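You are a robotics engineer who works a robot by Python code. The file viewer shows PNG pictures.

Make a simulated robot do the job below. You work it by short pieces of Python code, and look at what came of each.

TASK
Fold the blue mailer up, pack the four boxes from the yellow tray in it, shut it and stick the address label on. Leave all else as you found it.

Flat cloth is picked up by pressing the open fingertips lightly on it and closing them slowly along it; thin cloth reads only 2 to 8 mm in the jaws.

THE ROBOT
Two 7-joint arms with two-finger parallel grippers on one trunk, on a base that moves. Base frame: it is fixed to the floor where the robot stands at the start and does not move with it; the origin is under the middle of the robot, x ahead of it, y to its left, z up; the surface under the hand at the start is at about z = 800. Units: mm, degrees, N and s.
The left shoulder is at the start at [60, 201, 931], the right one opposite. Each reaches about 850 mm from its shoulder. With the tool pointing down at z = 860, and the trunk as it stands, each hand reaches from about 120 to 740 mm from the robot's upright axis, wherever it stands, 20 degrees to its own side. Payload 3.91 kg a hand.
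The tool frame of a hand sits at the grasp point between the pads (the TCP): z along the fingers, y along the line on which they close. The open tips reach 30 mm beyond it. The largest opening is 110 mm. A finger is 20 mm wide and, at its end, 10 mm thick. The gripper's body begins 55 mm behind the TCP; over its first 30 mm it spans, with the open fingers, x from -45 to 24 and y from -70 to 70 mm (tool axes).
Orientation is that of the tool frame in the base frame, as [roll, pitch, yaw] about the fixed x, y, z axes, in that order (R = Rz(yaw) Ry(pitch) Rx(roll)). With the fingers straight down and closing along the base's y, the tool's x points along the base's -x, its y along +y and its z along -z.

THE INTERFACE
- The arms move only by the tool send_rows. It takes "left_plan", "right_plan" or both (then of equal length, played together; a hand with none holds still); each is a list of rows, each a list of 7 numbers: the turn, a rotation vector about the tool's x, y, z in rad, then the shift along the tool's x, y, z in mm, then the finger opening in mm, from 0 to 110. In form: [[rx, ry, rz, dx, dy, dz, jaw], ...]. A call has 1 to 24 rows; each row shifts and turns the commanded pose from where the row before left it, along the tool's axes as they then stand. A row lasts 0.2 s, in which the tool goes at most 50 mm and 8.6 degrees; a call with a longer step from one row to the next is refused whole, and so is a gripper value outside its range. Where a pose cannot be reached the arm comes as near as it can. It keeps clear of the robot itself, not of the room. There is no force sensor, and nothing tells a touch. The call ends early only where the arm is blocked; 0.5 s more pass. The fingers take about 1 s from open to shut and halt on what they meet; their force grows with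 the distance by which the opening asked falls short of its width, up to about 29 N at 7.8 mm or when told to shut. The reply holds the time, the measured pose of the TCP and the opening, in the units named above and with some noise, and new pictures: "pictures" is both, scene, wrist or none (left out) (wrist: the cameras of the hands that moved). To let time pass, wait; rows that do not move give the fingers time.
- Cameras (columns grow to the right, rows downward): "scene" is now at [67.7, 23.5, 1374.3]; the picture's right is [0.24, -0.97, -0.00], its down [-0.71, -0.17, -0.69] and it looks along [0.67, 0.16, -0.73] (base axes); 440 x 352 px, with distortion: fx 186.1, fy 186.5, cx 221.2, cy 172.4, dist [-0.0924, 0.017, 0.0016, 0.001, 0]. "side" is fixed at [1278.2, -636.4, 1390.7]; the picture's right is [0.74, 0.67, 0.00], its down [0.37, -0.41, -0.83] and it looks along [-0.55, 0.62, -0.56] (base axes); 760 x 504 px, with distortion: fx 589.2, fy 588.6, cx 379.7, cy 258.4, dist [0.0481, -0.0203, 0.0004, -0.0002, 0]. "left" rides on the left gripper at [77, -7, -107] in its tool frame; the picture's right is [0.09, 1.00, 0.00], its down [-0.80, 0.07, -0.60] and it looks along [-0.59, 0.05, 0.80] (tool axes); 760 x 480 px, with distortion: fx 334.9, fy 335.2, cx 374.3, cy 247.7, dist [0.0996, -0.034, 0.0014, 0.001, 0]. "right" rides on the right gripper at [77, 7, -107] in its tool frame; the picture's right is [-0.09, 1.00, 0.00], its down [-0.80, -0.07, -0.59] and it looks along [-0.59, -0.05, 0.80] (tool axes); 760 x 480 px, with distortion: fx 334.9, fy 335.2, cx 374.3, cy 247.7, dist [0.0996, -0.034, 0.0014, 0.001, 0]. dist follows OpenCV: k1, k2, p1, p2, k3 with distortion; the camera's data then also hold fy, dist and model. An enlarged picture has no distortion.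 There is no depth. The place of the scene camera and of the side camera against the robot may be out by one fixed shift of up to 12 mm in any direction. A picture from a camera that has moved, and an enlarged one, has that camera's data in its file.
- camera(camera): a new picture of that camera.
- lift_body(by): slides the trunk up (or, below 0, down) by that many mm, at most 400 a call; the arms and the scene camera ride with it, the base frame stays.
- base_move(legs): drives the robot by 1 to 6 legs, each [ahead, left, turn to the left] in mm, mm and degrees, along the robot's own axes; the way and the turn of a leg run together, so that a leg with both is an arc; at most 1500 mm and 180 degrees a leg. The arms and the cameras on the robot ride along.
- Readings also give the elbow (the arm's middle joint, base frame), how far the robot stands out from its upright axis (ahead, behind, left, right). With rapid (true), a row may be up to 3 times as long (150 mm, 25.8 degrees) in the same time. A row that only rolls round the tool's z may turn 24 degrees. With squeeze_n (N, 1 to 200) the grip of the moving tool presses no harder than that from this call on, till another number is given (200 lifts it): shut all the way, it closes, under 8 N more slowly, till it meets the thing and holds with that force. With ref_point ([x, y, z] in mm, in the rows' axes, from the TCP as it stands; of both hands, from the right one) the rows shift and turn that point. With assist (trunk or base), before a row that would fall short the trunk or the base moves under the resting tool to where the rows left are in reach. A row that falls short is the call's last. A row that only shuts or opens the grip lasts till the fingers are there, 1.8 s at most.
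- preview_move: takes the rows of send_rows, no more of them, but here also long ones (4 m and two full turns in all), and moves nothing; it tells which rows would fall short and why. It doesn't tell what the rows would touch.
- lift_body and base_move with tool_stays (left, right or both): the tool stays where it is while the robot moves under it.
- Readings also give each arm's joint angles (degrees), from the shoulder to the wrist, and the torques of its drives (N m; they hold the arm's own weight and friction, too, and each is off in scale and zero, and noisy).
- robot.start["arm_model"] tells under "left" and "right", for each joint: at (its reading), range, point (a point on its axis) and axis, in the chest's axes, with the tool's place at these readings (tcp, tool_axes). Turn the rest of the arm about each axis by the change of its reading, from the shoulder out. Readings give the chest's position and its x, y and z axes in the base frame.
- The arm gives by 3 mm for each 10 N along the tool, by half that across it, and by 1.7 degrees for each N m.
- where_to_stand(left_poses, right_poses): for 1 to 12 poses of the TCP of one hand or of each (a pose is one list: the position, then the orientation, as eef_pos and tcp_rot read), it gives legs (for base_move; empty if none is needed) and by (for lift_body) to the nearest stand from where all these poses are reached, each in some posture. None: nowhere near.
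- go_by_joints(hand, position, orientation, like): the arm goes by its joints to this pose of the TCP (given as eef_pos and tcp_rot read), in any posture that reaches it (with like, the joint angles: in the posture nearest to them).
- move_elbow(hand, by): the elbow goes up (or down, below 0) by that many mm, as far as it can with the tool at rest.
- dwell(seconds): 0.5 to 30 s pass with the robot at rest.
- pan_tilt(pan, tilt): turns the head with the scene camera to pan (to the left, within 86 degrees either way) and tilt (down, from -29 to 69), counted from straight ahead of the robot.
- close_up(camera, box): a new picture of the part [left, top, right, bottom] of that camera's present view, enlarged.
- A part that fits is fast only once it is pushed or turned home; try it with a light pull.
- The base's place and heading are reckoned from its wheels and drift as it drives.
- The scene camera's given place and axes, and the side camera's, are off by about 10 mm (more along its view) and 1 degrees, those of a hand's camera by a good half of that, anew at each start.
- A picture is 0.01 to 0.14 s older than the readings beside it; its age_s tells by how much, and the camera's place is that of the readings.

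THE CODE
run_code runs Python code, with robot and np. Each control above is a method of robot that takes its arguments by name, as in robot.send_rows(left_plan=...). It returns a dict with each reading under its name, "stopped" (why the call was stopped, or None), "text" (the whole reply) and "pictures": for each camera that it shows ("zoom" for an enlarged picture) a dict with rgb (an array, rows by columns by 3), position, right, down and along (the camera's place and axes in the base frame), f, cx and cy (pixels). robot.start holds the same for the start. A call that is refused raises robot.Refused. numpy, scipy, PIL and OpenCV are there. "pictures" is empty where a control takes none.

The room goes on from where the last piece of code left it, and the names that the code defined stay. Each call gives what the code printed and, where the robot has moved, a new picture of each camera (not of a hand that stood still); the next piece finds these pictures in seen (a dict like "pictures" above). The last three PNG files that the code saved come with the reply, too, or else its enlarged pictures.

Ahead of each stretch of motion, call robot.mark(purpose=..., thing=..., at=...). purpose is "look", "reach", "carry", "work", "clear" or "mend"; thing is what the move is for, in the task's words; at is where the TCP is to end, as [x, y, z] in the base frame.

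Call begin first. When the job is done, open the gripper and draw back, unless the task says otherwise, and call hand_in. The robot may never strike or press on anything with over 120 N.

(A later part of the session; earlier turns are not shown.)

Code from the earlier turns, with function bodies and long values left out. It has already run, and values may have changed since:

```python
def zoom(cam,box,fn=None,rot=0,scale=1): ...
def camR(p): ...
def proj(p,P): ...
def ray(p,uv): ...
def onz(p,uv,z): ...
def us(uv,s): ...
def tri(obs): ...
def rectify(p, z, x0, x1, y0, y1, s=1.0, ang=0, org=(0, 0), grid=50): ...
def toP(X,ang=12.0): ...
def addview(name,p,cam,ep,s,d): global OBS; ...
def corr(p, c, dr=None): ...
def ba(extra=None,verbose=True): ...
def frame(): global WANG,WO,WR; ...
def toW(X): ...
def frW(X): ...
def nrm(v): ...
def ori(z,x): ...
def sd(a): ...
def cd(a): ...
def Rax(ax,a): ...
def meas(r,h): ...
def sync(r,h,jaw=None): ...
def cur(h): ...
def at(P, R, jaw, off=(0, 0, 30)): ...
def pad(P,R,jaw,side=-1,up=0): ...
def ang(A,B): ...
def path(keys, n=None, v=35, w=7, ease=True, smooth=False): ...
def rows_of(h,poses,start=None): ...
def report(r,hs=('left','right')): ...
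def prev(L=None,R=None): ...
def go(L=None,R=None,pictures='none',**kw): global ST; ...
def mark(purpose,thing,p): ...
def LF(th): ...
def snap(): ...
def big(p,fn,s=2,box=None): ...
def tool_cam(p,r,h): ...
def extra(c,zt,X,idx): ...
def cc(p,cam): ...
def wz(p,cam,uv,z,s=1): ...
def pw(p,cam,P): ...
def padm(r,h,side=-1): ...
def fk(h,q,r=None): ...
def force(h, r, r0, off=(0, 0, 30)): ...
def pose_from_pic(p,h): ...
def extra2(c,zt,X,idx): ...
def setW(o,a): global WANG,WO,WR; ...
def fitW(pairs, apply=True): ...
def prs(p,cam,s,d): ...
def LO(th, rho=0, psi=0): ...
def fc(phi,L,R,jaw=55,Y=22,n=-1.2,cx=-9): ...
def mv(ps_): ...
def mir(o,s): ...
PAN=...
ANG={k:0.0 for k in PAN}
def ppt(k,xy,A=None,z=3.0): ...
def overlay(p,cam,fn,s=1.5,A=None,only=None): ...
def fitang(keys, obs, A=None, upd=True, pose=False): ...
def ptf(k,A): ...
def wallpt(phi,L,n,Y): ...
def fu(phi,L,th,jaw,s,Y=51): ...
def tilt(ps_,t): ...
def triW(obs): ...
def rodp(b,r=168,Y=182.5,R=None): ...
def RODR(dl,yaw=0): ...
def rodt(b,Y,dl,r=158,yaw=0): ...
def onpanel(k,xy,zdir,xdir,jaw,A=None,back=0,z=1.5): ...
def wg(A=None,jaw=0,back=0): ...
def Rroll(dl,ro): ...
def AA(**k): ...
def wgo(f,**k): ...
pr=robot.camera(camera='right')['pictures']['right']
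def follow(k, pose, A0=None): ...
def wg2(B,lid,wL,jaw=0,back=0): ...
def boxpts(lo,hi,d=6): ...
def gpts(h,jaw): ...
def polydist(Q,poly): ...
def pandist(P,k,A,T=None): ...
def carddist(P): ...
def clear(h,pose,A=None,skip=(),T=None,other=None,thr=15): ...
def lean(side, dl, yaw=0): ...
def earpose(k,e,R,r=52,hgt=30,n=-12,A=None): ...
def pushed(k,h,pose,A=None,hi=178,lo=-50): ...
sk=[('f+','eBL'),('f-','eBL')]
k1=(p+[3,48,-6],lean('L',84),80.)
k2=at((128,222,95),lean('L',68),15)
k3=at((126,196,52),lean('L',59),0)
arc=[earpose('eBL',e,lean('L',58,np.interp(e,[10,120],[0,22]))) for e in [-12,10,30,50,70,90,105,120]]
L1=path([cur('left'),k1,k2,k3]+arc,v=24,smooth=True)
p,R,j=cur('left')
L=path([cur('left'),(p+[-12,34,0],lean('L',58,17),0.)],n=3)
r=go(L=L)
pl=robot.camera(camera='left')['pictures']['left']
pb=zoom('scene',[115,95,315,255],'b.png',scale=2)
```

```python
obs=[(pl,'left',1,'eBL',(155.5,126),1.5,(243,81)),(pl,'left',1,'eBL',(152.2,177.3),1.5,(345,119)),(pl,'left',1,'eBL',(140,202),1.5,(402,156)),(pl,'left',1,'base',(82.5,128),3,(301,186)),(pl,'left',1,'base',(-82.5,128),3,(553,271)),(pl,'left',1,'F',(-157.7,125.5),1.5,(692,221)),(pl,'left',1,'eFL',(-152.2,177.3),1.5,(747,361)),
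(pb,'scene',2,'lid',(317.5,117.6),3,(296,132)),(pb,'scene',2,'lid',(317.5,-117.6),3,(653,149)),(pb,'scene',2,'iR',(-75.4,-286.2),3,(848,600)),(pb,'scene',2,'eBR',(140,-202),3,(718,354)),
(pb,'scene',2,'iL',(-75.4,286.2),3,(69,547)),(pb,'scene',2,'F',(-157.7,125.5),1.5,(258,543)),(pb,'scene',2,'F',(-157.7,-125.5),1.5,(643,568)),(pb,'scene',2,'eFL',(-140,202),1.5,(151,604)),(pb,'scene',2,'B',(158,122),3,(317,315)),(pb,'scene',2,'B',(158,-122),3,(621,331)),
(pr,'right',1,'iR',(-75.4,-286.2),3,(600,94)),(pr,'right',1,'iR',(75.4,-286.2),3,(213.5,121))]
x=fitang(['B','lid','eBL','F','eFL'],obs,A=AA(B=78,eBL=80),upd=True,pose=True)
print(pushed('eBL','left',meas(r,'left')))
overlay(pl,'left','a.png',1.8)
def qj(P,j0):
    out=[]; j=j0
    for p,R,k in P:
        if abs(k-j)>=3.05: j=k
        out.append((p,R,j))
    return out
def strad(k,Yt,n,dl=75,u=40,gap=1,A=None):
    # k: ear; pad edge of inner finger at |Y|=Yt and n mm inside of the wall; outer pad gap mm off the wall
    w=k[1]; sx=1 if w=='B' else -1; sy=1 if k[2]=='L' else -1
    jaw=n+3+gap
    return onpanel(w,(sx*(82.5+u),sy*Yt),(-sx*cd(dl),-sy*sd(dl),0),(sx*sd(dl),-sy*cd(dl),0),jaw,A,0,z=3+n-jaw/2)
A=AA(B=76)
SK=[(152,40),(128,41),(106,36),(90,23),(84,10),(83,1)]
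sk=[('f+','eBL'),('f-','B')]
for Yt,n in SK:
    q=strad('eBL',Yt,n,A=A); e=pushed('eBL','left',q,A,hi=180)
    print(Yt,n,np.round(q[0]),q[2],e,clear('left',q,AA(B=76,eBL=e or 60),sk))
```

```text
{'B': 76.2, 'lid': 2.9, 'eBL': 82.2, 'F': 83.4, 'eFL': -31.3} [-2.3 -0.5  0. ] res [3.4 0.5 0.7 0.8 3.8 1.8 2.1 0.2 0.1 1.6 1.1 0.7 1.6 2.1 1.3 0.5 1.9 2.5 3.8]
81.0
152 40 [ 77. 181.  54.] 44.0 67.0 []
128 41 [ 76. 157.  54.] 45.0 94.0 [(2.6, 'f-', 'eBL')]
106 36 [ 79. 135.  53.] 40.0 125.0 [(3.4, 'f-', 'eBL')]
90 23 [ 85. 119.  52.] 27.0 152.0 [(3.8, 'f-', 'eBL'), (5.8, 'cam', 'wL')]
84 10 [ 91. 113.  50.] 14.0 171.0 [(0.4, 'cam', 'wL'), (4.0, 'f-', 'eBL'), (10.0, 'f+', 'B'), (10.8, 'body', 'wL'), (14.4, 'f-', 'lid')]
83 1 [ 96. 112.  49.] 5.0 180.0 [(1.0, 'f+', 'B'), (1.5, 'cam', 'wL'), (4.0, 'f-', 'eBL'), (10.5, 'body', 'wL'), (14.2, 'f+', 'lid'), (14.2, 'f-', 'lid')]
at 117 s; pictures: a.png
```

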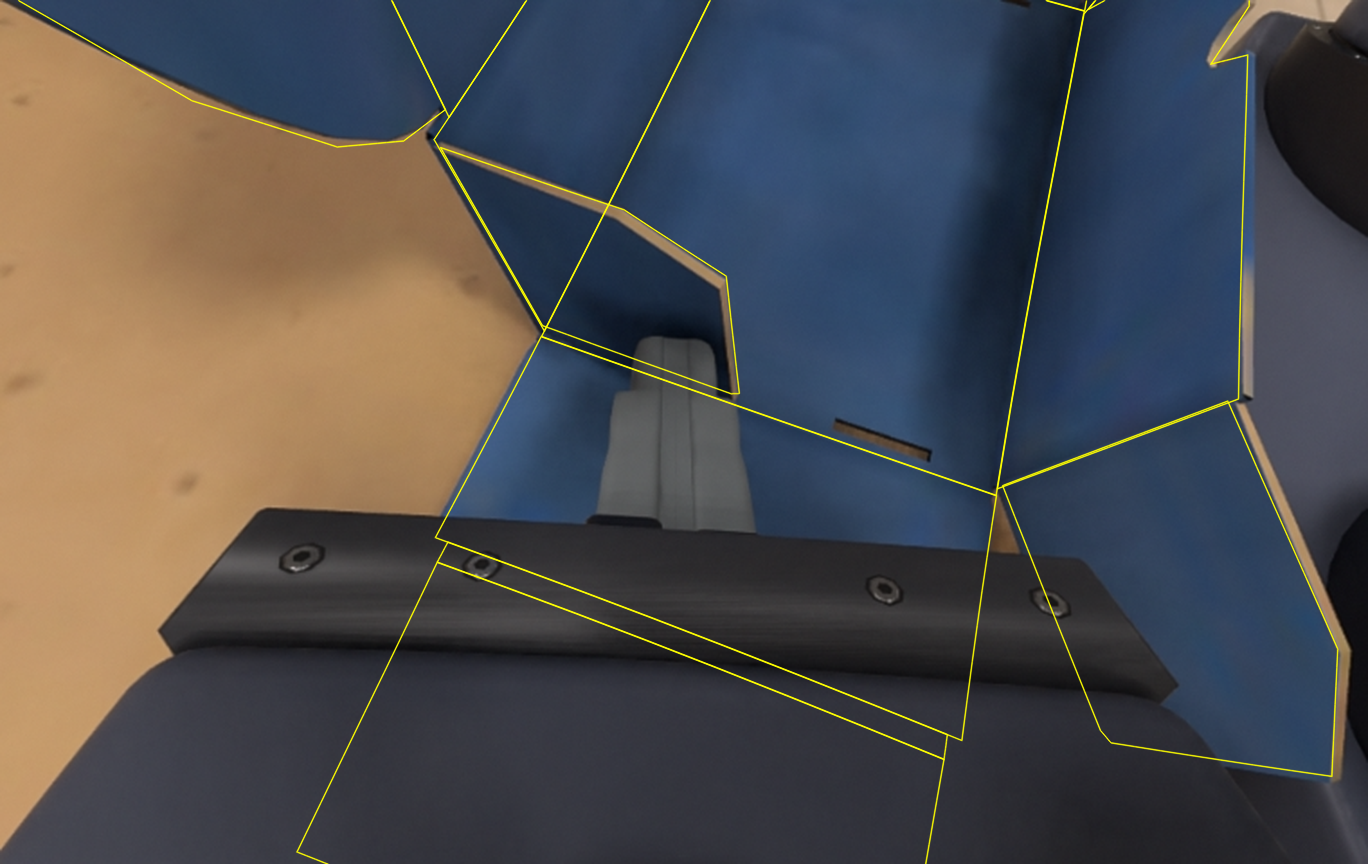

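```python
ANG['F']=85.
A=AA(B=75.5,lid=1.5)
SK=[(148,39),(128,38),(108,33),(95,22),(89,10),(88,1)]
K=[strad('eBL',Yt,n,dl=80,u=42,A=A) for Yt,n in SK]
for q,(Yt,n) in zip(K,SK):
    e=pushed('eBL','left',q,A,hi=180)
    print(Yt,n,np.round(q[0]),q[2],e,clear('left',q,AA(B=75.5,lid=1.5,eBL=e or 60),sk,thr=25))
La=path([cur('left'),K[0]],n=5,ease=False)
Lb=path(K,n=8,smooth=True,ease=False)
L=qj(La+Lb,0)
for q in L: print(np.round(q[0]),round(q[2],1),pushed('eBL','left',q,A,hi=180))
prev(L=L)
```

```text
148 39 [ 77. 178.  53.] 43.0 70.0 [(14.2, 'body', 'iL'), (14.3, 'body', 'table'), (18.3, 'f-', 'eBL')]
128 38 [ 78. 158.  53.] 42.0 93.0 [(2.6, 'f-', 'eBL'), (13.9, 'body', 'iL'), (14.1, 'body', 'table'), (16.5, 'body', 'sL'), (20.1, 'body', 'oL'), (23.8, 'f-', 'lid')]
108 33 [ 80. 138.  52.] 37.0 124.0 [(3.3, 'f-', 'eBL'), (12.7, 'body', 'oL'), (13.5, 'body', 'table'), (14.7, 'body', 'sL'), (15.7, 'body', 'iL'), (20.1, 'f-', 'lid'), (22.0, 'f-', 'wL')]
95 22 [ 86. 125.  51.] 26.0 150.0 [(3.8, 'f-', 'eBL'), (12.1, 'body', 'table'), (12.9, 'body', 'oL'), (16.6, 'body', 'sL'), (17.7, 'body', 'iL'), (17.8, 'f-', 'lid'), (19.7, 'f-', 'wL'), (22.0, 'f+', 'B'), (22.1, 'cam', 'wL'), (24.9, 'body', 'wL')]
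89 10 [ 91. 119.  49.] 14.0 170.0 [(4.0, 'f-', 'eBL'), (10.0, 'f+', 'B'), (10.6, 'body', 'table'), (13.1, 'body', 'oL'), (16.1, 'cam', 'wL'), (16.8, 'f-', 'lid'), (17.6, 'body', 'sL'), (18.7, 'f-', 'wL'), (18.8, 'body', 'iL'), (19.9, 'f+', 'lid'), (20.2, 'body', 'wL'), (21.6, 'f+', 'wL')]
88 1 [ 96. 118.  48.] 5.0 180.0 [(1.0, 'f+', 'B'), (4.0, 'f-', 'eBL'), (9.5, 'body', 'table'), (12.8, 'body', 'oL'), (14.9, 'cam', 'wL'), (16.7, 'f+', 'lid'), (16.7, 'f-', 'lid'), (17.8, 'body', 'sL'), (18.5, 'f+', 'wL'), (18.5, 'f-', 'wL'), (19.0, 'body', 'iL'), (19.7, 'body', 'wL')]
[ 32. 172.  60.] 8.6 82.0
[ 44. 173.  58.] 17.2 80.0
[ 55. 175.  57.] 25.8 78.0
[ 66. 176.  55.] 34.4 75.0
[ 77. 178.  53.] 43.0 70.0
[ 77. 168.  53.] 43.0 79.0
[ 78. 159.  53.] 43.0 90.0
[ 78. 150.  53.] 43.0 103.0
[ 80. 141.  53.] 38.4 118.0
[ 82. 132.  52.] 33.9 133.0
[ 86. 124.  51.] 25.8 150.0
[ 91. 119.  50.] 15.4 167.0
[ 96. 118.  48.] 5.0 180.0
preview 13 every row is in reach
at 117 s; pictures: scene, side
```

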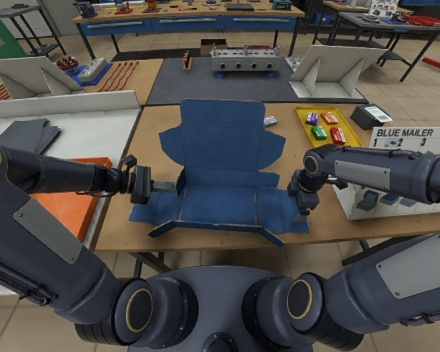

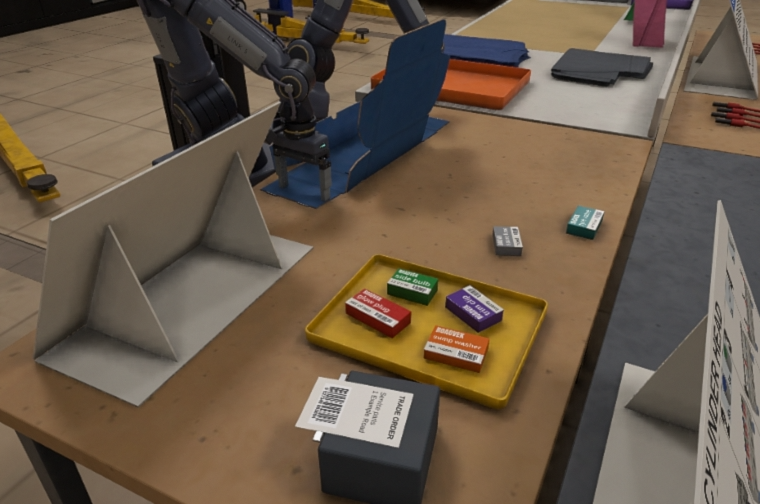

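```python
SK=[(148,39,6),(128,38,6),(108,33,3),(95,22,1),(89,10,0.5),(88,3.5,0)]
K=[strad('eBL',Yt,n,dl=79,u=44,gap=g,A=A) for Yt,n,g in SK]
La=path([cur('left'),K[0]],n=5,ease=False)
Lb=path(K,n=8,smooth=True,ease=False)
L=qj(La+[K[0]]+Lb,0); L+=[L[-1]]
print([round(q[2],1) for q in L])
mark('work','rear left ear of the blue mailer',L[-1][0])
r=go(L=L)
pa=zoom('side',[255,0,555,230],'a.png',scale=2)
pb=zoom('scene',[115,95,315,255],'b.png',scale=2)
```

```text
[9.6, 19.2, 28.8, 38.4, 48.0, 48.0, 48.0, 48.0, 48.0, 41.6, 35.8, 26.7, 16.7, 6.5, 6.5]
left tcp [ 95.7 119.5  51.8] err [1.  2.  0.6] rot err [-0.3  0.3 -0.5] jaw 6.7 q [  6  46 -15  95  60  88  50] tau [ -6.4 -13.3   3.   -3.    1.    0.6   0. ]
right tcp [  16.2 -248.8   33.2] err [ 1.8 -1.   7.2] rot err [-0.1 -0.   0.1] jaw 100.9 q [ 20  12  21 123 -32  51 -64] tau [-1.4 -2.2  0.9 -1.7  0.2 -0.6  0.2]
t 120.0 chest z 930.0 stopped None
at 120 s; pictures: scene, left, side, a.png, b.png
```

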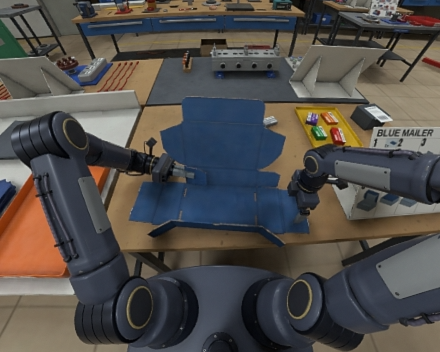

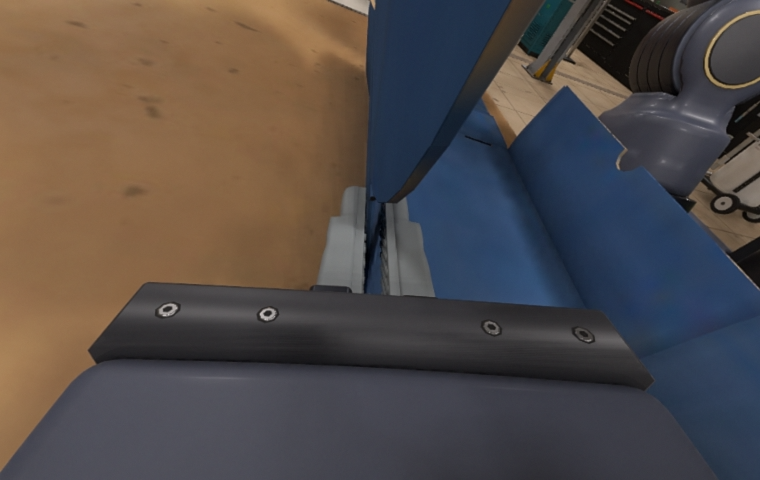

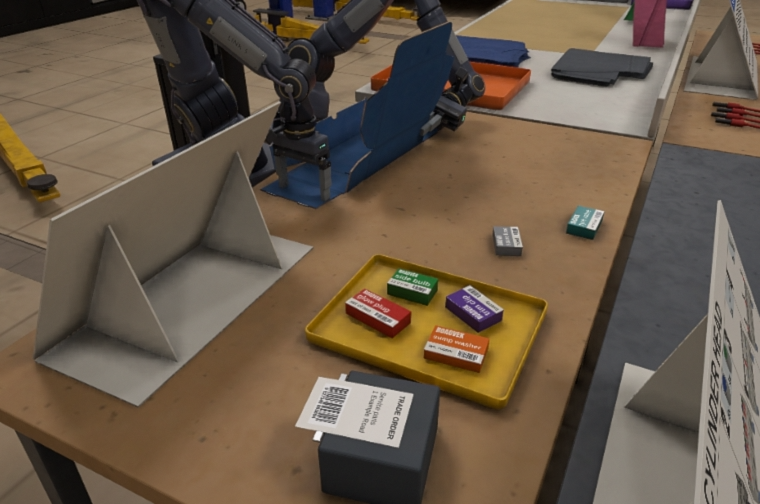

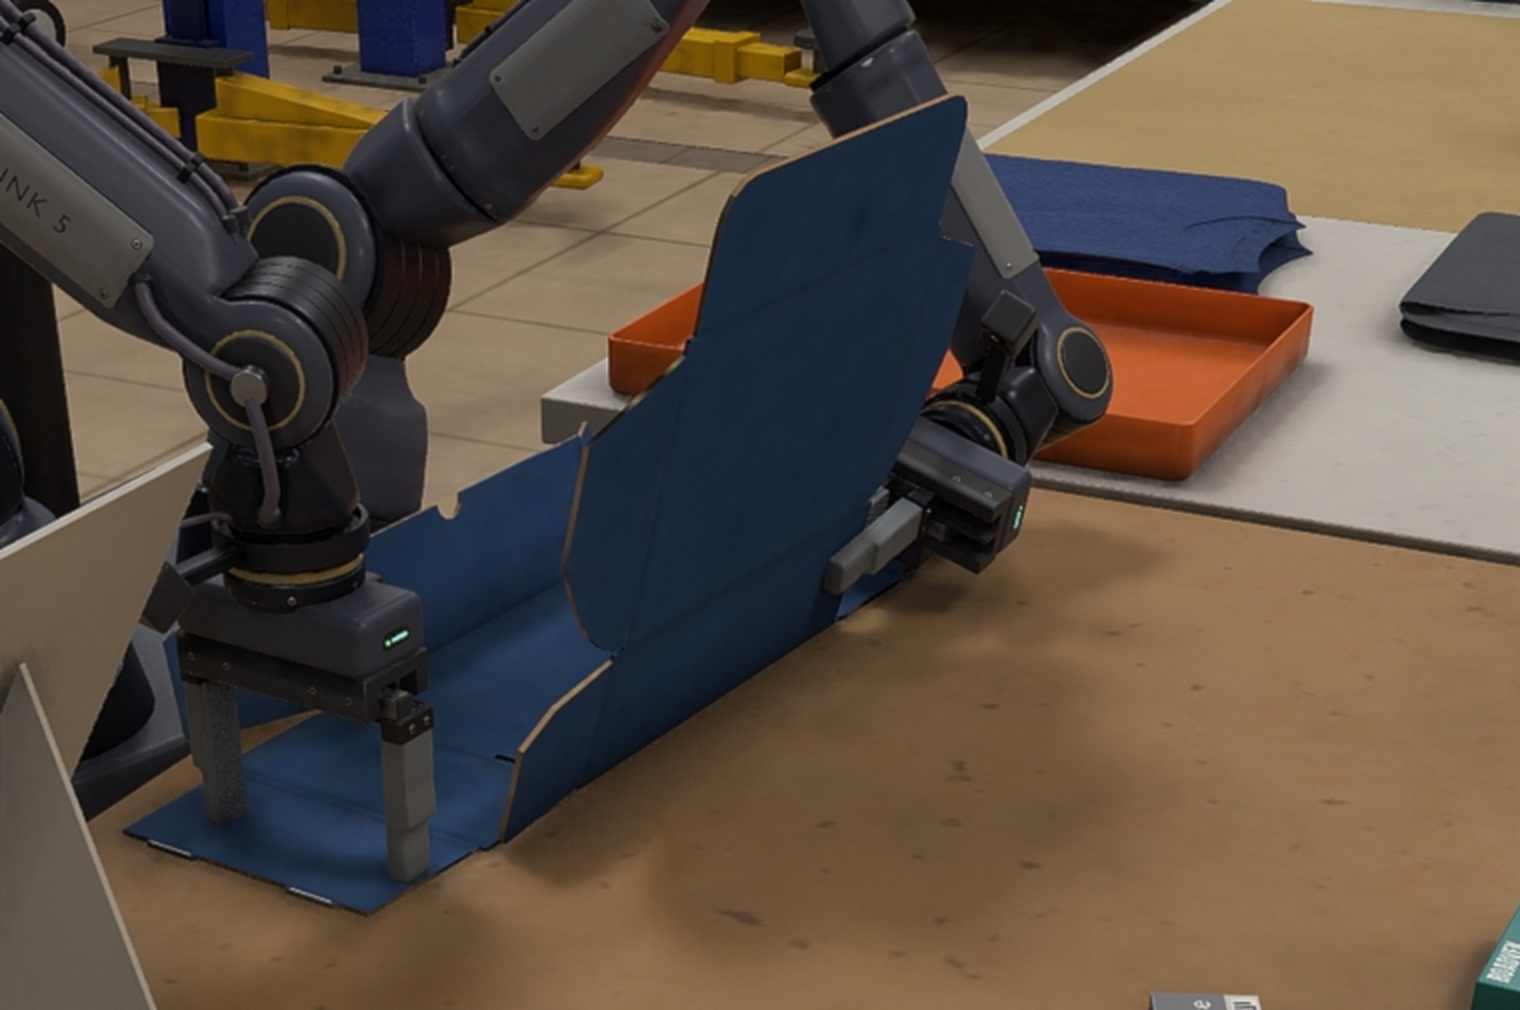

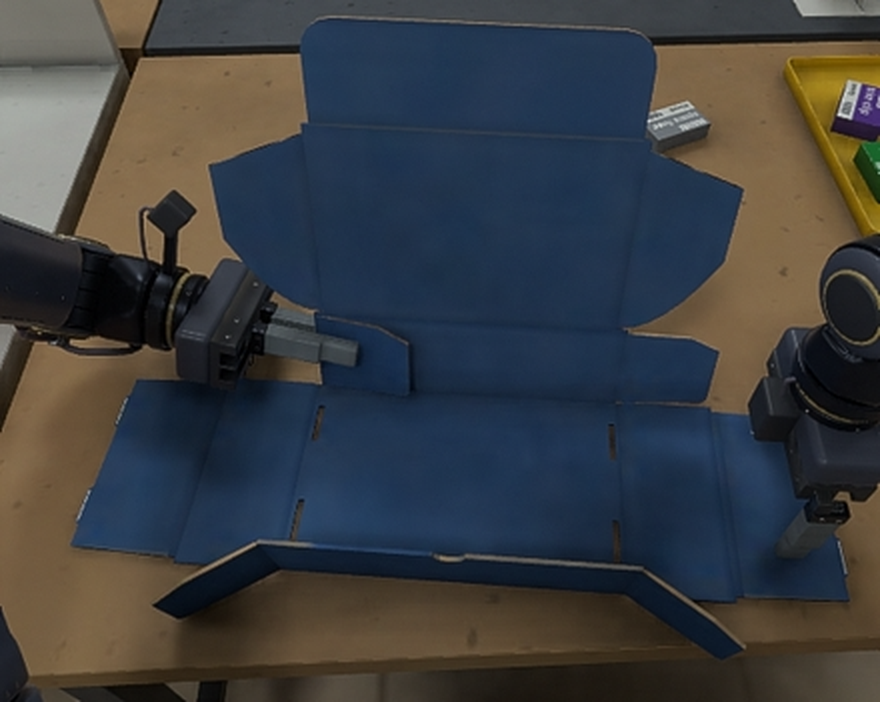

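```python
Lr=path(K[::-1][:5],n=6,smooth=True,ease=False)
# jaws lead by one row, since they answer later than the arm
Lr=[(K[-1][0],K[-1][1],Lr[0][2])]+[(a[0],a[1],b[2]) for a,b in zip(Lr,Lr[1:]+[Lr[-1]])]
k4=at((50,172,62),lean('L',72),47)
L=qj(Lr+path([Lr[-1],K[0],k4],n=3,ease=False,smooth=True),6.5)
print([round(q[2],1) for q in L])
mark('clear','rear left ear of the blue mailer',L[-1][0])
r=go(L=L)
pl=robot.camera(camera='left')['pictures']['left']
pb=zoom('scene',[115,95,315,255],'b.png',scale=2)
```

```text
[16.2, 25.9, 34.8, 40.7, 44.9, 44.9, 44.9, 48.0, 48.0, 48.0]
left tcp [ 50.3 202.   69.7] err [ 0.3  1.4 -1.6] rot err [ 0.1 -0.1 -0.1] jaw 47.6 q [ 12  34 -19 100  50  89  35] tau [ -4.7 -12.7   1.3  -3.3   0.6   0.9   0.1]
right tcp [  16.3 -248.6   33.2] err [ 1.8 -0.8  7.2] rot err [-0.1 -0.   0.3] jaw 100.6 q [ 20  12  21 123 -32  51 -64] tau [-0.4 -3.   0.8 -1.3  0.2 -0.5  0.2]
t 122.6 chest z 929.9 stopped None
at 123 s; pictures: scene, left, side, b.png
```

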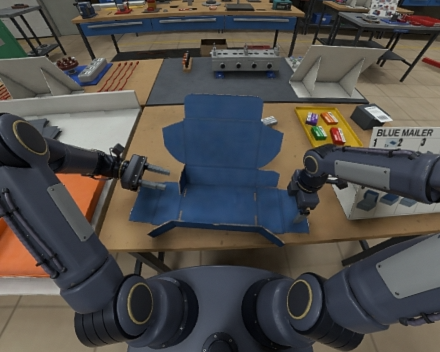

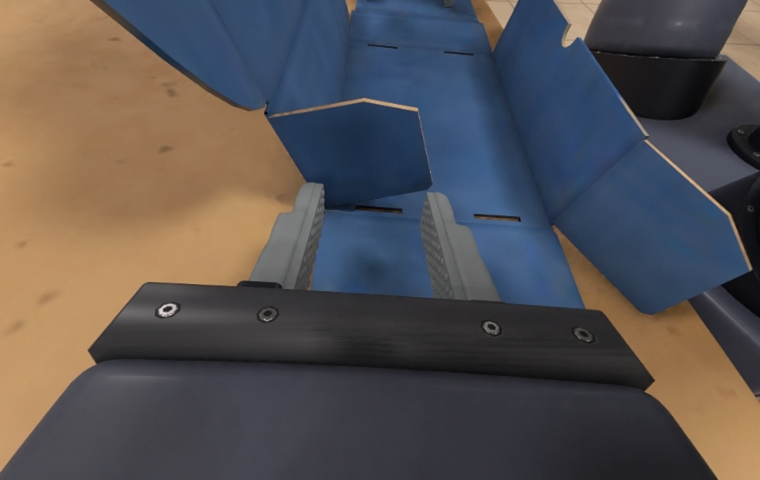

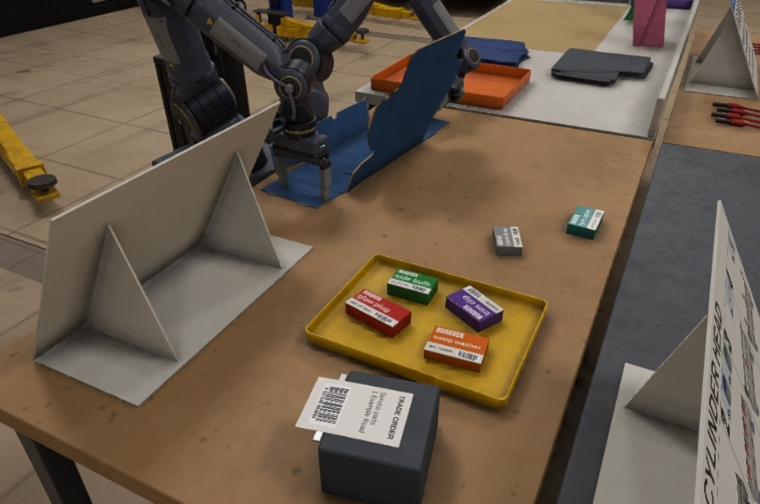

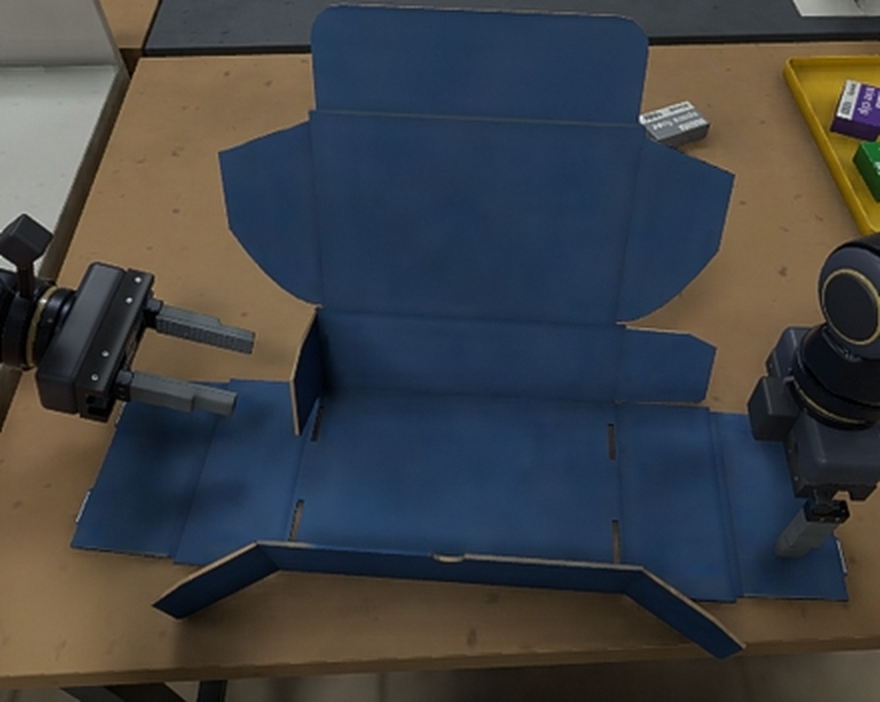

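```python
pa=zoom('side',[255,0,555,230],'a.png',scale=2)
obs=[(pl,'left',1,'eBL',(155.5,126),1.5,(270,117)),(pl,'left',1,'eBL',(152.2,177.3),1.5,(364,101)),(pl,'left',1,'eBL',(140,202),1.5,(418,110)),(pl,'left',1,'base',(-82.5,128),3,(552,225)),(pl,'left',1,'F',(-157.7,125.5),1.5,(647,137)),(pl,'left',1,'eFL',(-152.2,177.3),1.5,(730,215)),(pl,'left',1,'eFL',(-140,202),1.5,(750,268)),
(pb,'scene',2,'lid',(317.5,117.6),3,(309,111)),(pb,'scene',2,'lid',(317.5,-117.6),3,(644,127)),(pb,'scene',2,'iR',(-75.4,-286.2),3,(848,600)),(pb,'scene',2,'eBR',(140,-202),3,(716,348)),(pb,'scene',2,'wL',(286.4,184.2),3,(219,153)),(pb,'scene',2,'wR',(286.4,-184.2),3,(734,175)),
(pb,'scene',2,'iL',(-75.4,286.2),3,(71,546)),(pb,'scene',2,'F',(-157.7,125.5),1.5,(258,543)),(pb,'scene',2,'F',(-157.7,-125.5),1.5,(642,568)),(pb,'scene',2,'eFL',(-140,202),1.5,(152,604)),(pb,'scene',2,'B',(158,122),3,(321,308)),(pb,'scene',2,'B',(158,-122),3,(620,324)),
(pr,'right',1,'iR',(-75.4,-286.2),3,(600,94)),(pr,'right',1,'iR',(75.4,-286.2),3,(213.5,121))]
x=fitang(['B','lid','eBL','F','eFL','wL','wR','eBR'],obs,A=AA(B=70,eBL=90),upd=True,pose=True)
print(ppt('eBL',PAN['eBL'][3]))
```

```text
{'B': 69.8, 'lid': -1.1, 'eBL': 90.0, 'F': 83.2, 'eFL': -30.5, 'wL': 8.3, 'wR': -2.1, 'eBR': -5.4} [ 1.2  0.4 -0.2] res [0.4 0.8 0.9 2.7 1.  2.  1.5 0.7 1.5 1.5 0.9 0.4 0.3 0.9 1.8 1.7 1.6 0.5 2.  2.3 3.8]
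[[ 83.4 125.    5.3]
 [107.7 125.   71.5]
 [ 57.5 125.   86.5]
 [ 30.1 125.   83.5]
 [ 11.8 125.   33.8]
 [ 13.9 125.   30.9]]
at 123 s; pictures: a.png
```

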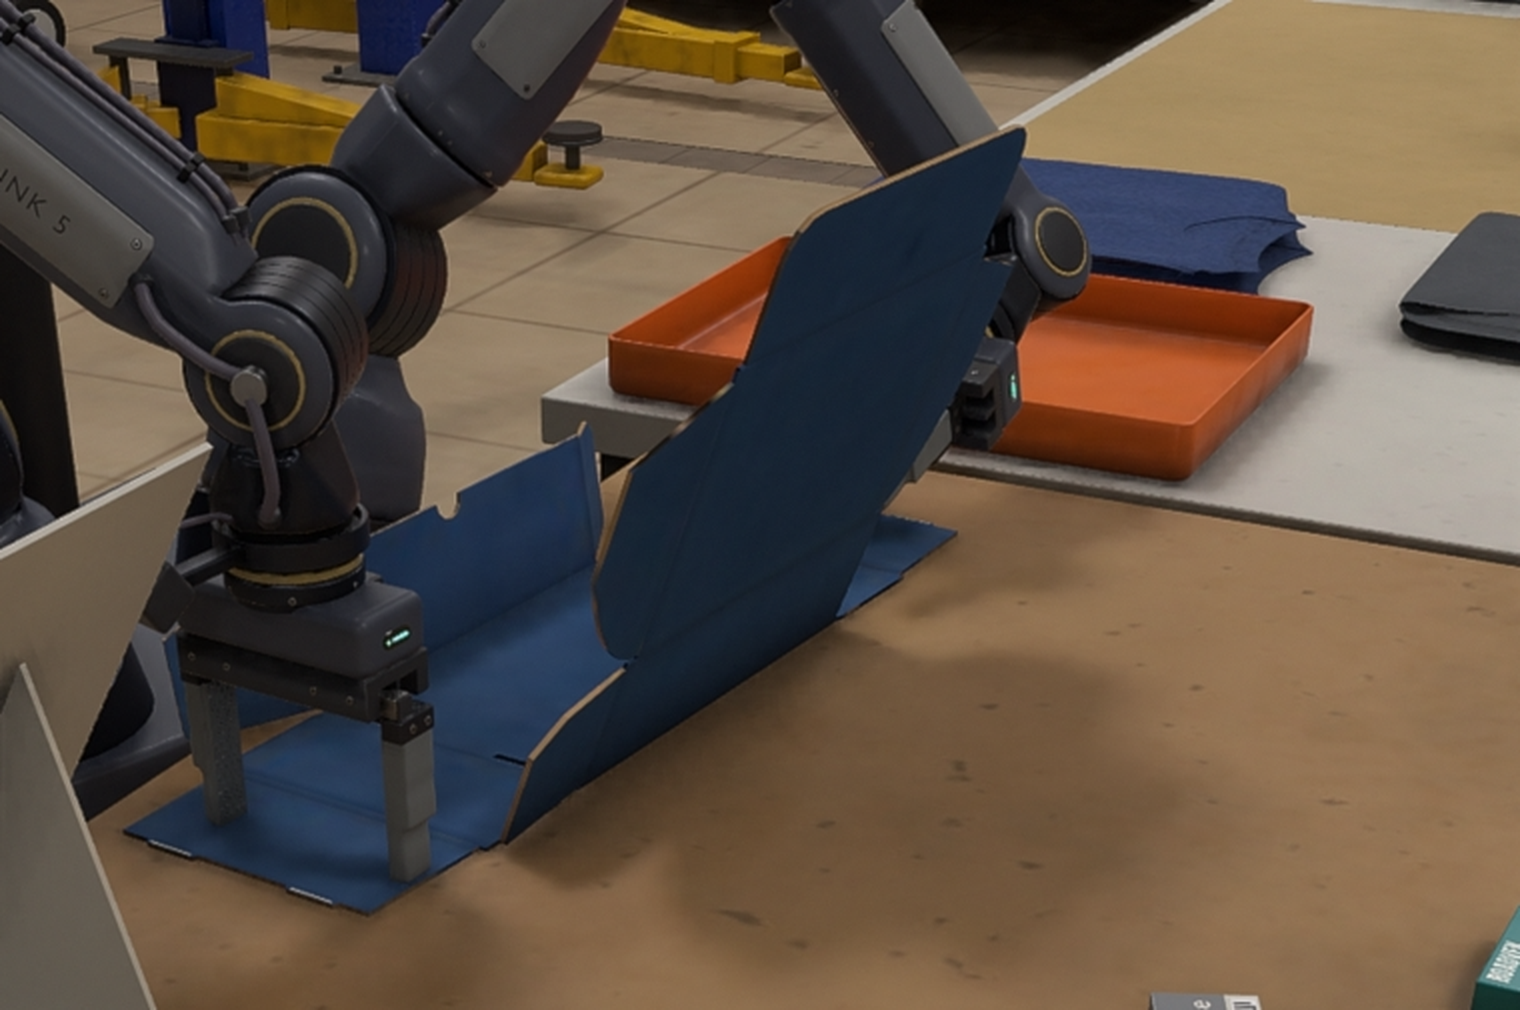

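```python
for uv in [(1190,478),(610,388),(1305,352)]: print('tray foot',wz(pa,'side',uv,10,2))
def strad2(k,Yt,n,jaw,dl,u,A=None):
    w=k[1]; sx=1 if w=='B' else -1; sy=1 if k[2]=='L' else -1
    return onpanel(w,(sx*(82.5+u),sy*Yt),(-sx*cd(dl),-sy*sd(dl),0),(sx*sd(dl),-sy*cd(dl),0),jaw,A,0,z=3+n-jaw/2)
A=AA(F=86)
SF=[(176,-66,0),(177,-32,0),(175,-4,9),(168,17,26),(154,32,41),(132,39,48),(110,34,40),(96,22,26),(90,10,13.5),(88,3,6)]
KF=[strad2('eFL',Yt,n,j,56,30,A) for Yt,n,j in SF]
sk=[('f-','eFL'),('f+','F')]
for q,s_ in zip(KF,SF):
    e=pushed('eFL','left',q,A,hi=180)
    print(s_,np.round(q[0]+30*q[1][:,2]),e,clear('left',q,AA(F=86,eFL=e if e is not None else -31),sk,thr=18))
a1=at((-20,200,78),lean('L',66),30); a2=at((-105,222,80),lean('L',60),5); a3=at((-150,208,58),lean('L',57),0)
La=path([cur('left'),a1,a2,a3,KF[0]],v=34,smooth=True,ease=False)
for q in La: print(np.round(q[0]+30*q[1][:,2]),round(q[2]),clear('left',q,thr=25))
Lb=path(KF,v=17,smooth=True,ease=False)
L=qj(La+Lb,48); print(len(L),[round(q[2],1) for q in L])
prev(L=L)
```

```text
tray foot [[161.  432.6  10. ]]
tray foot [[-247.1  380.5   10. ]]
tray foot [[121.1 719.4  10. ]]
(176, -66, 0) [-150.  176.   28.] -44.0 [(9.9, 'f+', 'eFL')]
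(177, -32, 0) [-117.  177.   31.] -12.0 [(13.0, 'f+', 'eFL')]
(175, -4, 9) [-93. 175.  32.] 11.0 []
(168, 17, 26) [-81. 168.  33.] 39.0 []
(154, 32, 41) [-73. 154.  34.] 64.0 []
(132, 39, 48) [-70. 132.  34.] 92.0 [(7.6, 'f+', 'eFL')]
(110, 34, 40) [-71. 110.  34.] 125.0 [(5.4, 'f+', 'eFL')]
(96, 22, 26) [-76.  96.  34.] 152.0 [(3.8, 'f+', 'eFL')]
(90, 10, 13.5) [-81.  90.  33.] 170.0 [(3.5, 'f+', 'eFL'), (10.0, 'f-', 'F')]
(88, 3, 6) [-85.  88.  33.] 180.0 [(3.0, 'f+', 'eFL'), (3.0, 'f-', 'F')]
[ 20. 185.  71.] 41 []
[-10. 197.  77.] 33 []
[-41. 207.  79.] 24 []
[-73. 217.  80.] 13 []
[-104.  222.   80.] 5 []
[-138.  216.   70.] 1 []
[-150.  202.   52.] 0 [(12.1, 'f-', 'eFL'), (21.0, 'f+', 'eFL')]
[-150.  176.   28.] 0 [(7.5, 'f-', 'eFL'), (19.4, 'f+', 'table'), (20.1, 'f-', 'table'), (21.5, 'f+', 'eFL')]
18 [40.7, 32.8, 23.6, 13.0, 5.2, 1.1, 1.1, 1.1, 1.1, 1.1, 1.1, 15.2, 34.3, 44.5, 48.0, 42.6, 30.4, 6.0]
preview 18 every row is in reach
at 123 s; pictures: scene, side
```

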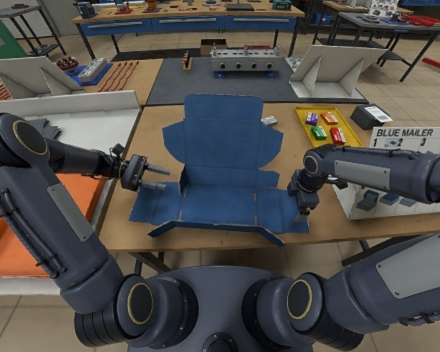

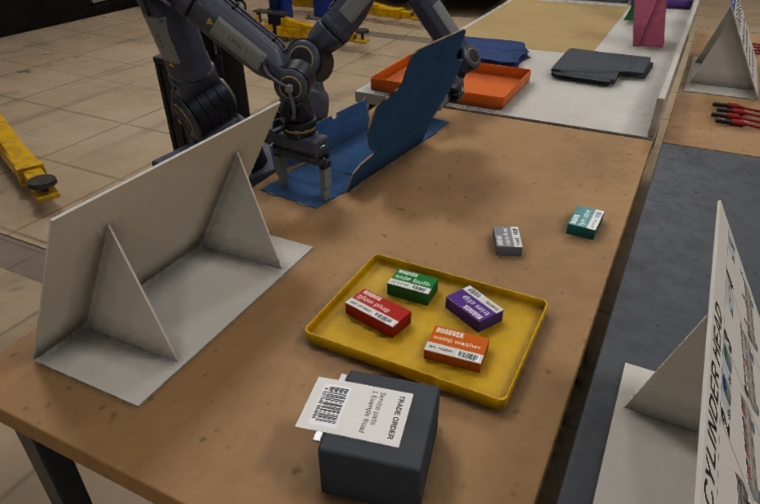

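```python
KF[-1]=strad2('eFL',87,2,5,56,30,A)
Lb=path(KF[:6],n=8,smooth=True,ease=False)
Lb=[(a[0],a[1],b[2]) for a,b in zip(Lb,Lb[1:]+[Lb[-1]])]
Lc=path(KF[5:],n=7,smooth=True,ease=False)
L=qj(La+Lb+Lc,48); L+=[L[-1]]
print(len(L),[round(q[2],1) for q in L])
mark('work','front left ear of the blue mailer',L[-1][0])
r=go(L=L)
pb=zoom('scene',[115,135,315,295],'b.png',scale=2)
```

```text
24 [40.7, 32.8, 23.6, 13.0, 5.2, 1.1, 1.1, 1.1, 1.1, 1.1, 7.7, 22.1, 37.1, 44.8, 48.0, 48.0, 48.0, 43.3, 39.0, 31.7, 23.2, 14.0, 5.0, 5.0]
left tcp [-84.9 115.   50.6] err [1.4 3.2 1. ] rot err [ 0.1 -0.4  0.4] jaw 7.7 q [  2  13 -19 136  46  57  29] tau [-4.6 -5.8  3.5  0.3  0.5  1.7 -0. ]
right tcp [  14.8 -249.2   33. ] err [ 0.5 -1.1  7. ] rot err [-0.3 -0.   0.6] jaw 100.3 q [ 20  12  21 123 -32  51 -65] tau [-1.6 -1.8  1.8 -1.   0.8 -0.5  0.5]
t 127.8 chest z 930.7 stopped None
at 128 s; pictures: scene, left, side, b.png
```

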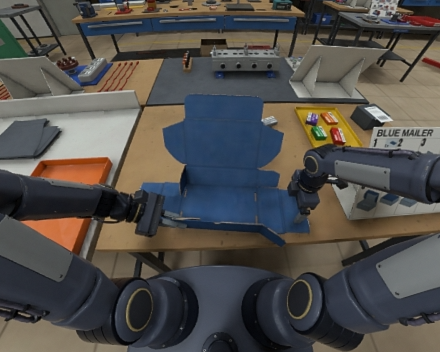

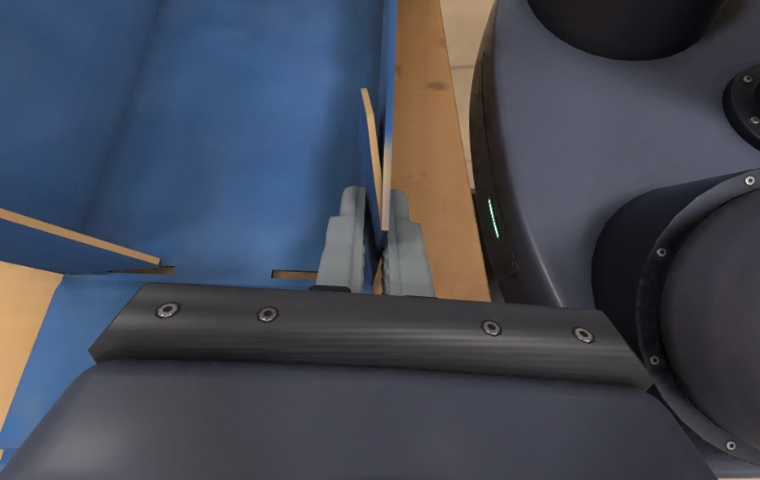

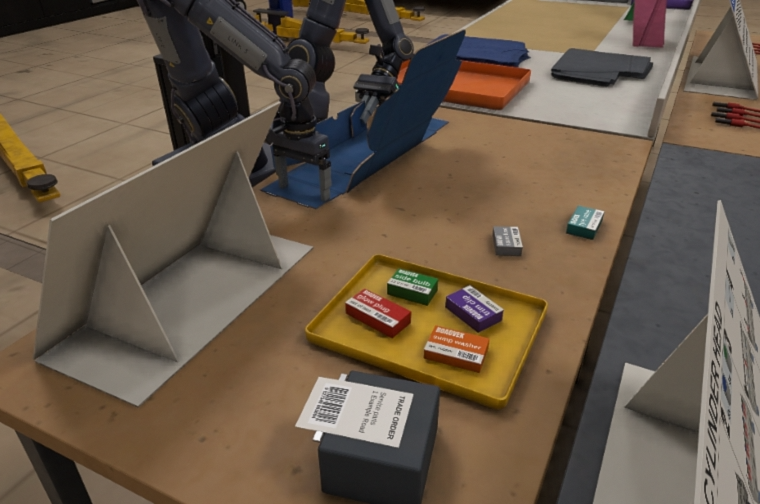

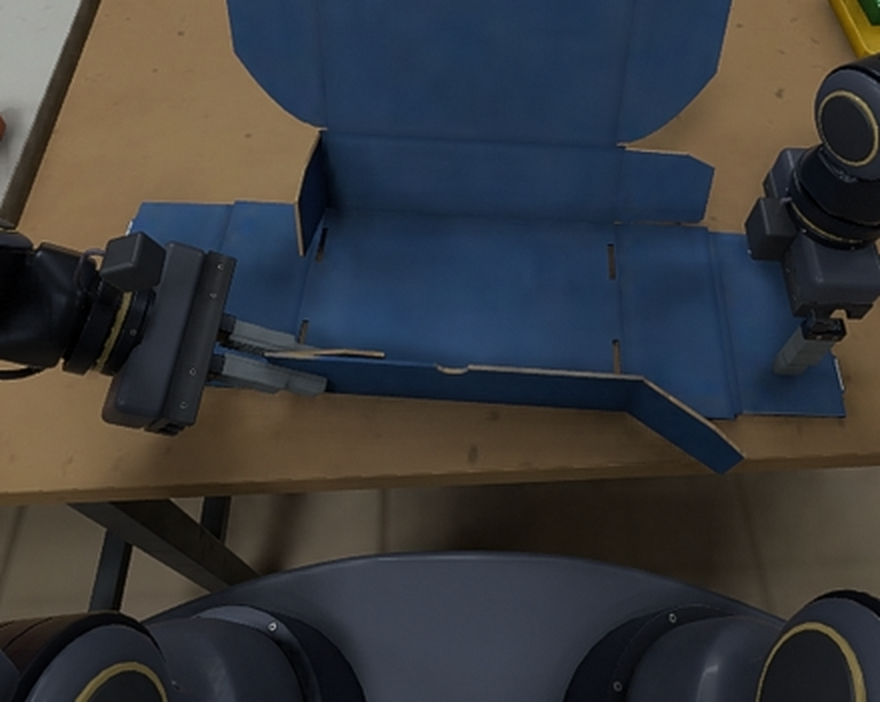

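```python
pl=robot.camera(camera='left')['pictures']['left']; pr=robot.camera(camera='right')['pictures']['right']
obs=[(pl,'left',1,'F',(-157.7,125.5),1.5,(386,229)),(pl,'left',1,'eFL',(-140,202),1.5,(364,89)),(pl,'left',1,'base',(82.5,128),3,(62,274)),(pl,'left',1,'eBL',(140,202),1.5,(160,262)),
(pb,'scene',2,'iR',(-75.4,-286.2),3,(844,415)),(pb,'scene',2,'eBR',(140,-202),3,(714,168)),(pb,'scene',2,'iL',(75.4,286.2),3,(142,203)),(pb,'scene',2,'F',(-157.7,125.5),1.5,(266,354)),(pb,'scene',2,'F',(-157.7,-125.5),1.5,(644,378)),(pb,'scene',2,'eFR',(-140,-202),1.5,(743,461)),(pb,'scene',2,'B',(158,122),3,(325,129)),(pb,'scene',2,'B',(158,-122),3,(621,146)),(pb,'scene',2,'eFL',(-140,202),1.5,(384,354))]
x=fitang(['B','eBL','F','eFL','eFR'],obs,A=AA(eFL=170),upd=True,pose=True)
print(wz(pr,'right',(600,94),3), meas(r,'left')[0], meas(r,'right')[0])
overlay(pl,'left','a.png',1.5); overlay(pb,'scene','b.png',3)
```

```text
{'B': 94.1, 'eBL': 85.9, 'F': 87.2, 'eFL': 174.3, 'eFR': -38.0} [ 1.1 -2.4  1.6] res [ 0.5  2.1  5.3  4.9  3.8  6.6  1.4  1.4  2.8  0.1 16.  12.9  1.8]
[[ -81.2 -284.8    3. ]] [-82.7 119.8  50.6] [   6.7 -247.1   33. ]
at 128 s; pictures: a.png, b.png
```

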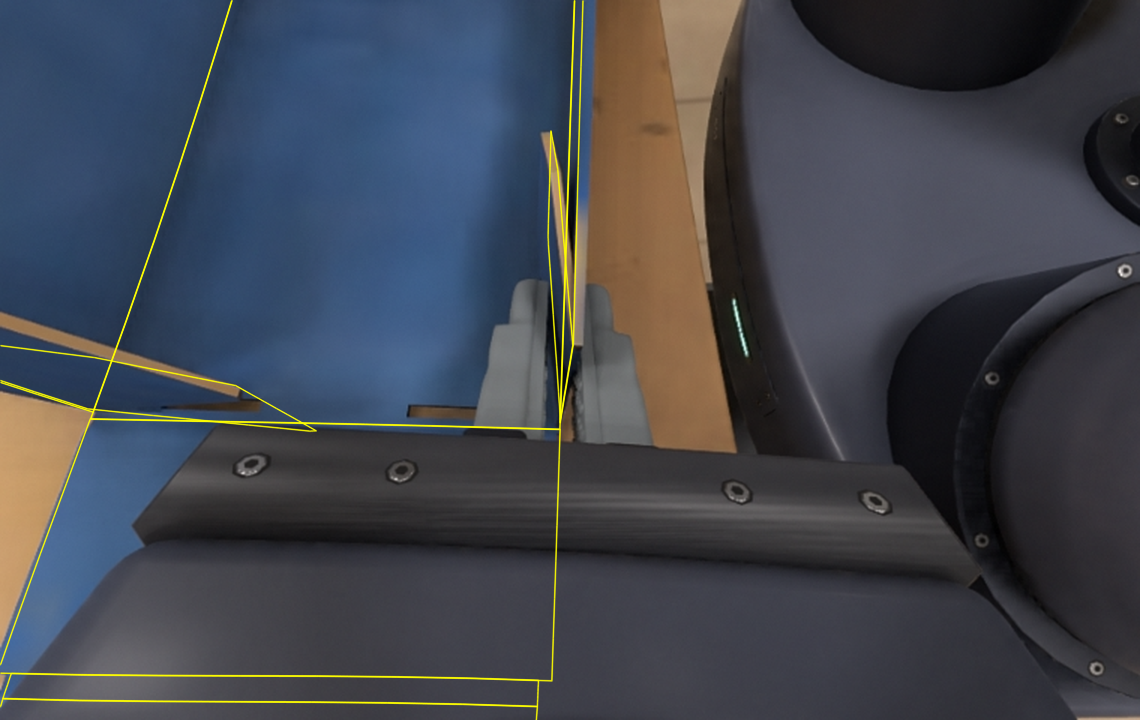

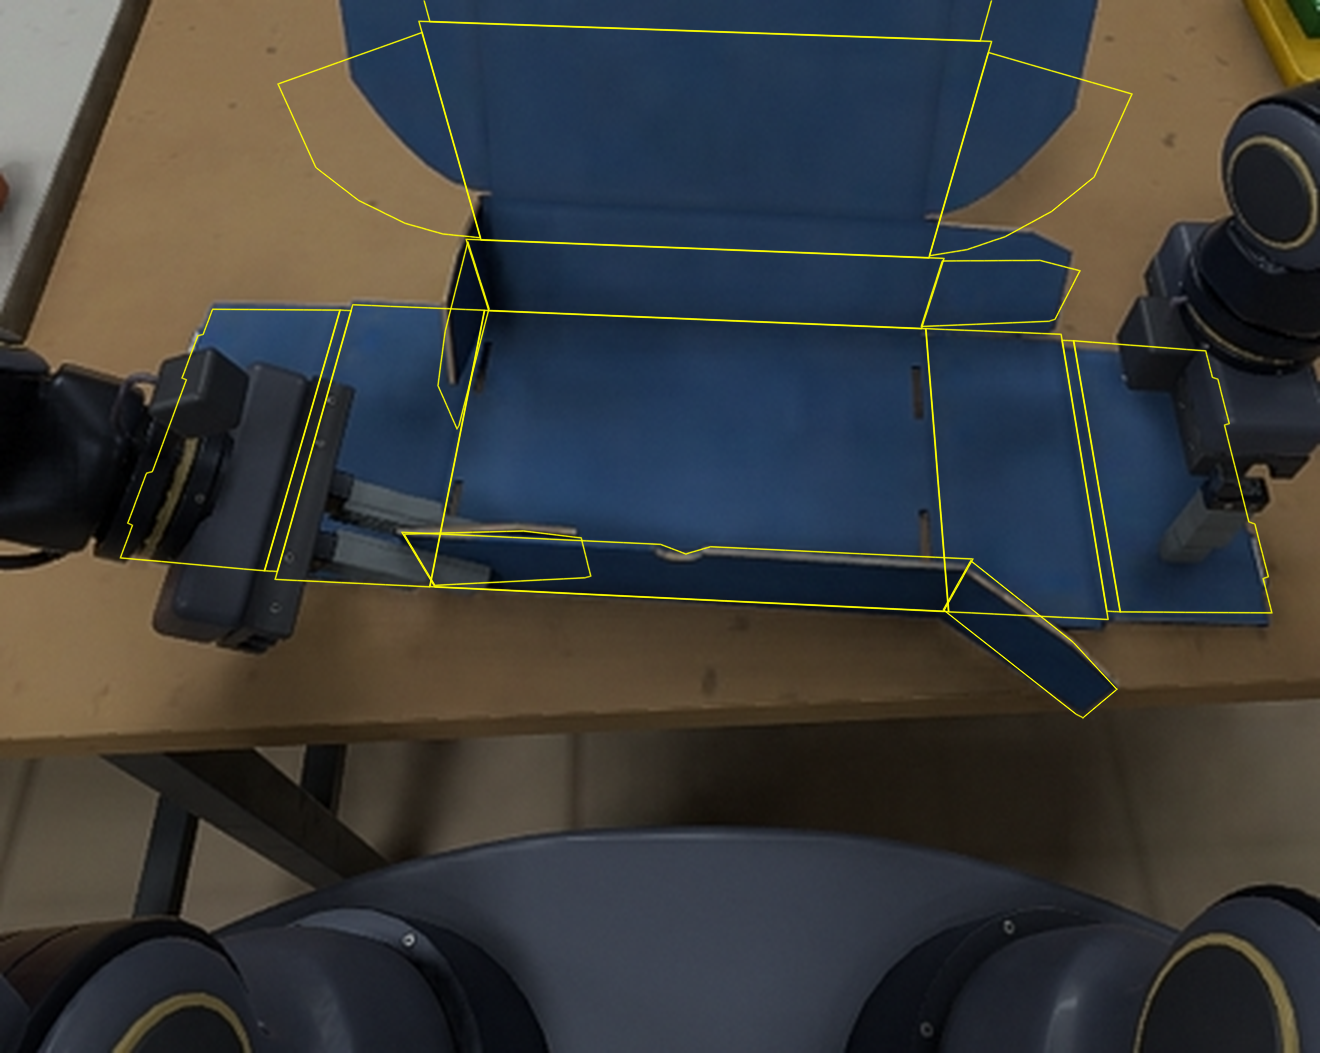

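```python
ANG.update(B=70,eBL=90,eFR=-32)
obs2=[o for o in obs if o[3]!='eBL']
x=fitang(['B','F','eFL','eFR'],obs2,upd=True,pose=True)
print(wz(pr,'right',(600,94),3), meas(r,'left')[0], meas(r,'right')[0],WANG)
overlay(pl,'left','a.png',1.5); overlay(pb,'scene','b.png',3)
```

```text
{'B': 67.2, 'F': 87.7, 'eFL': 173.6, 'eFR': -35.0} [-2.1 -0.4 -0.8] res [1.5 0.9 2.  2.4 1.7 0.9 1.  1.9 1.3 0.8 1.  1.4]
[[ -75.2 -285.4    3. ]] [-82.2 119.2  50.6] [  12.1 -246.5   33. ] 8.576347904591524
at 128 s; pictures: a.png, b.png
```

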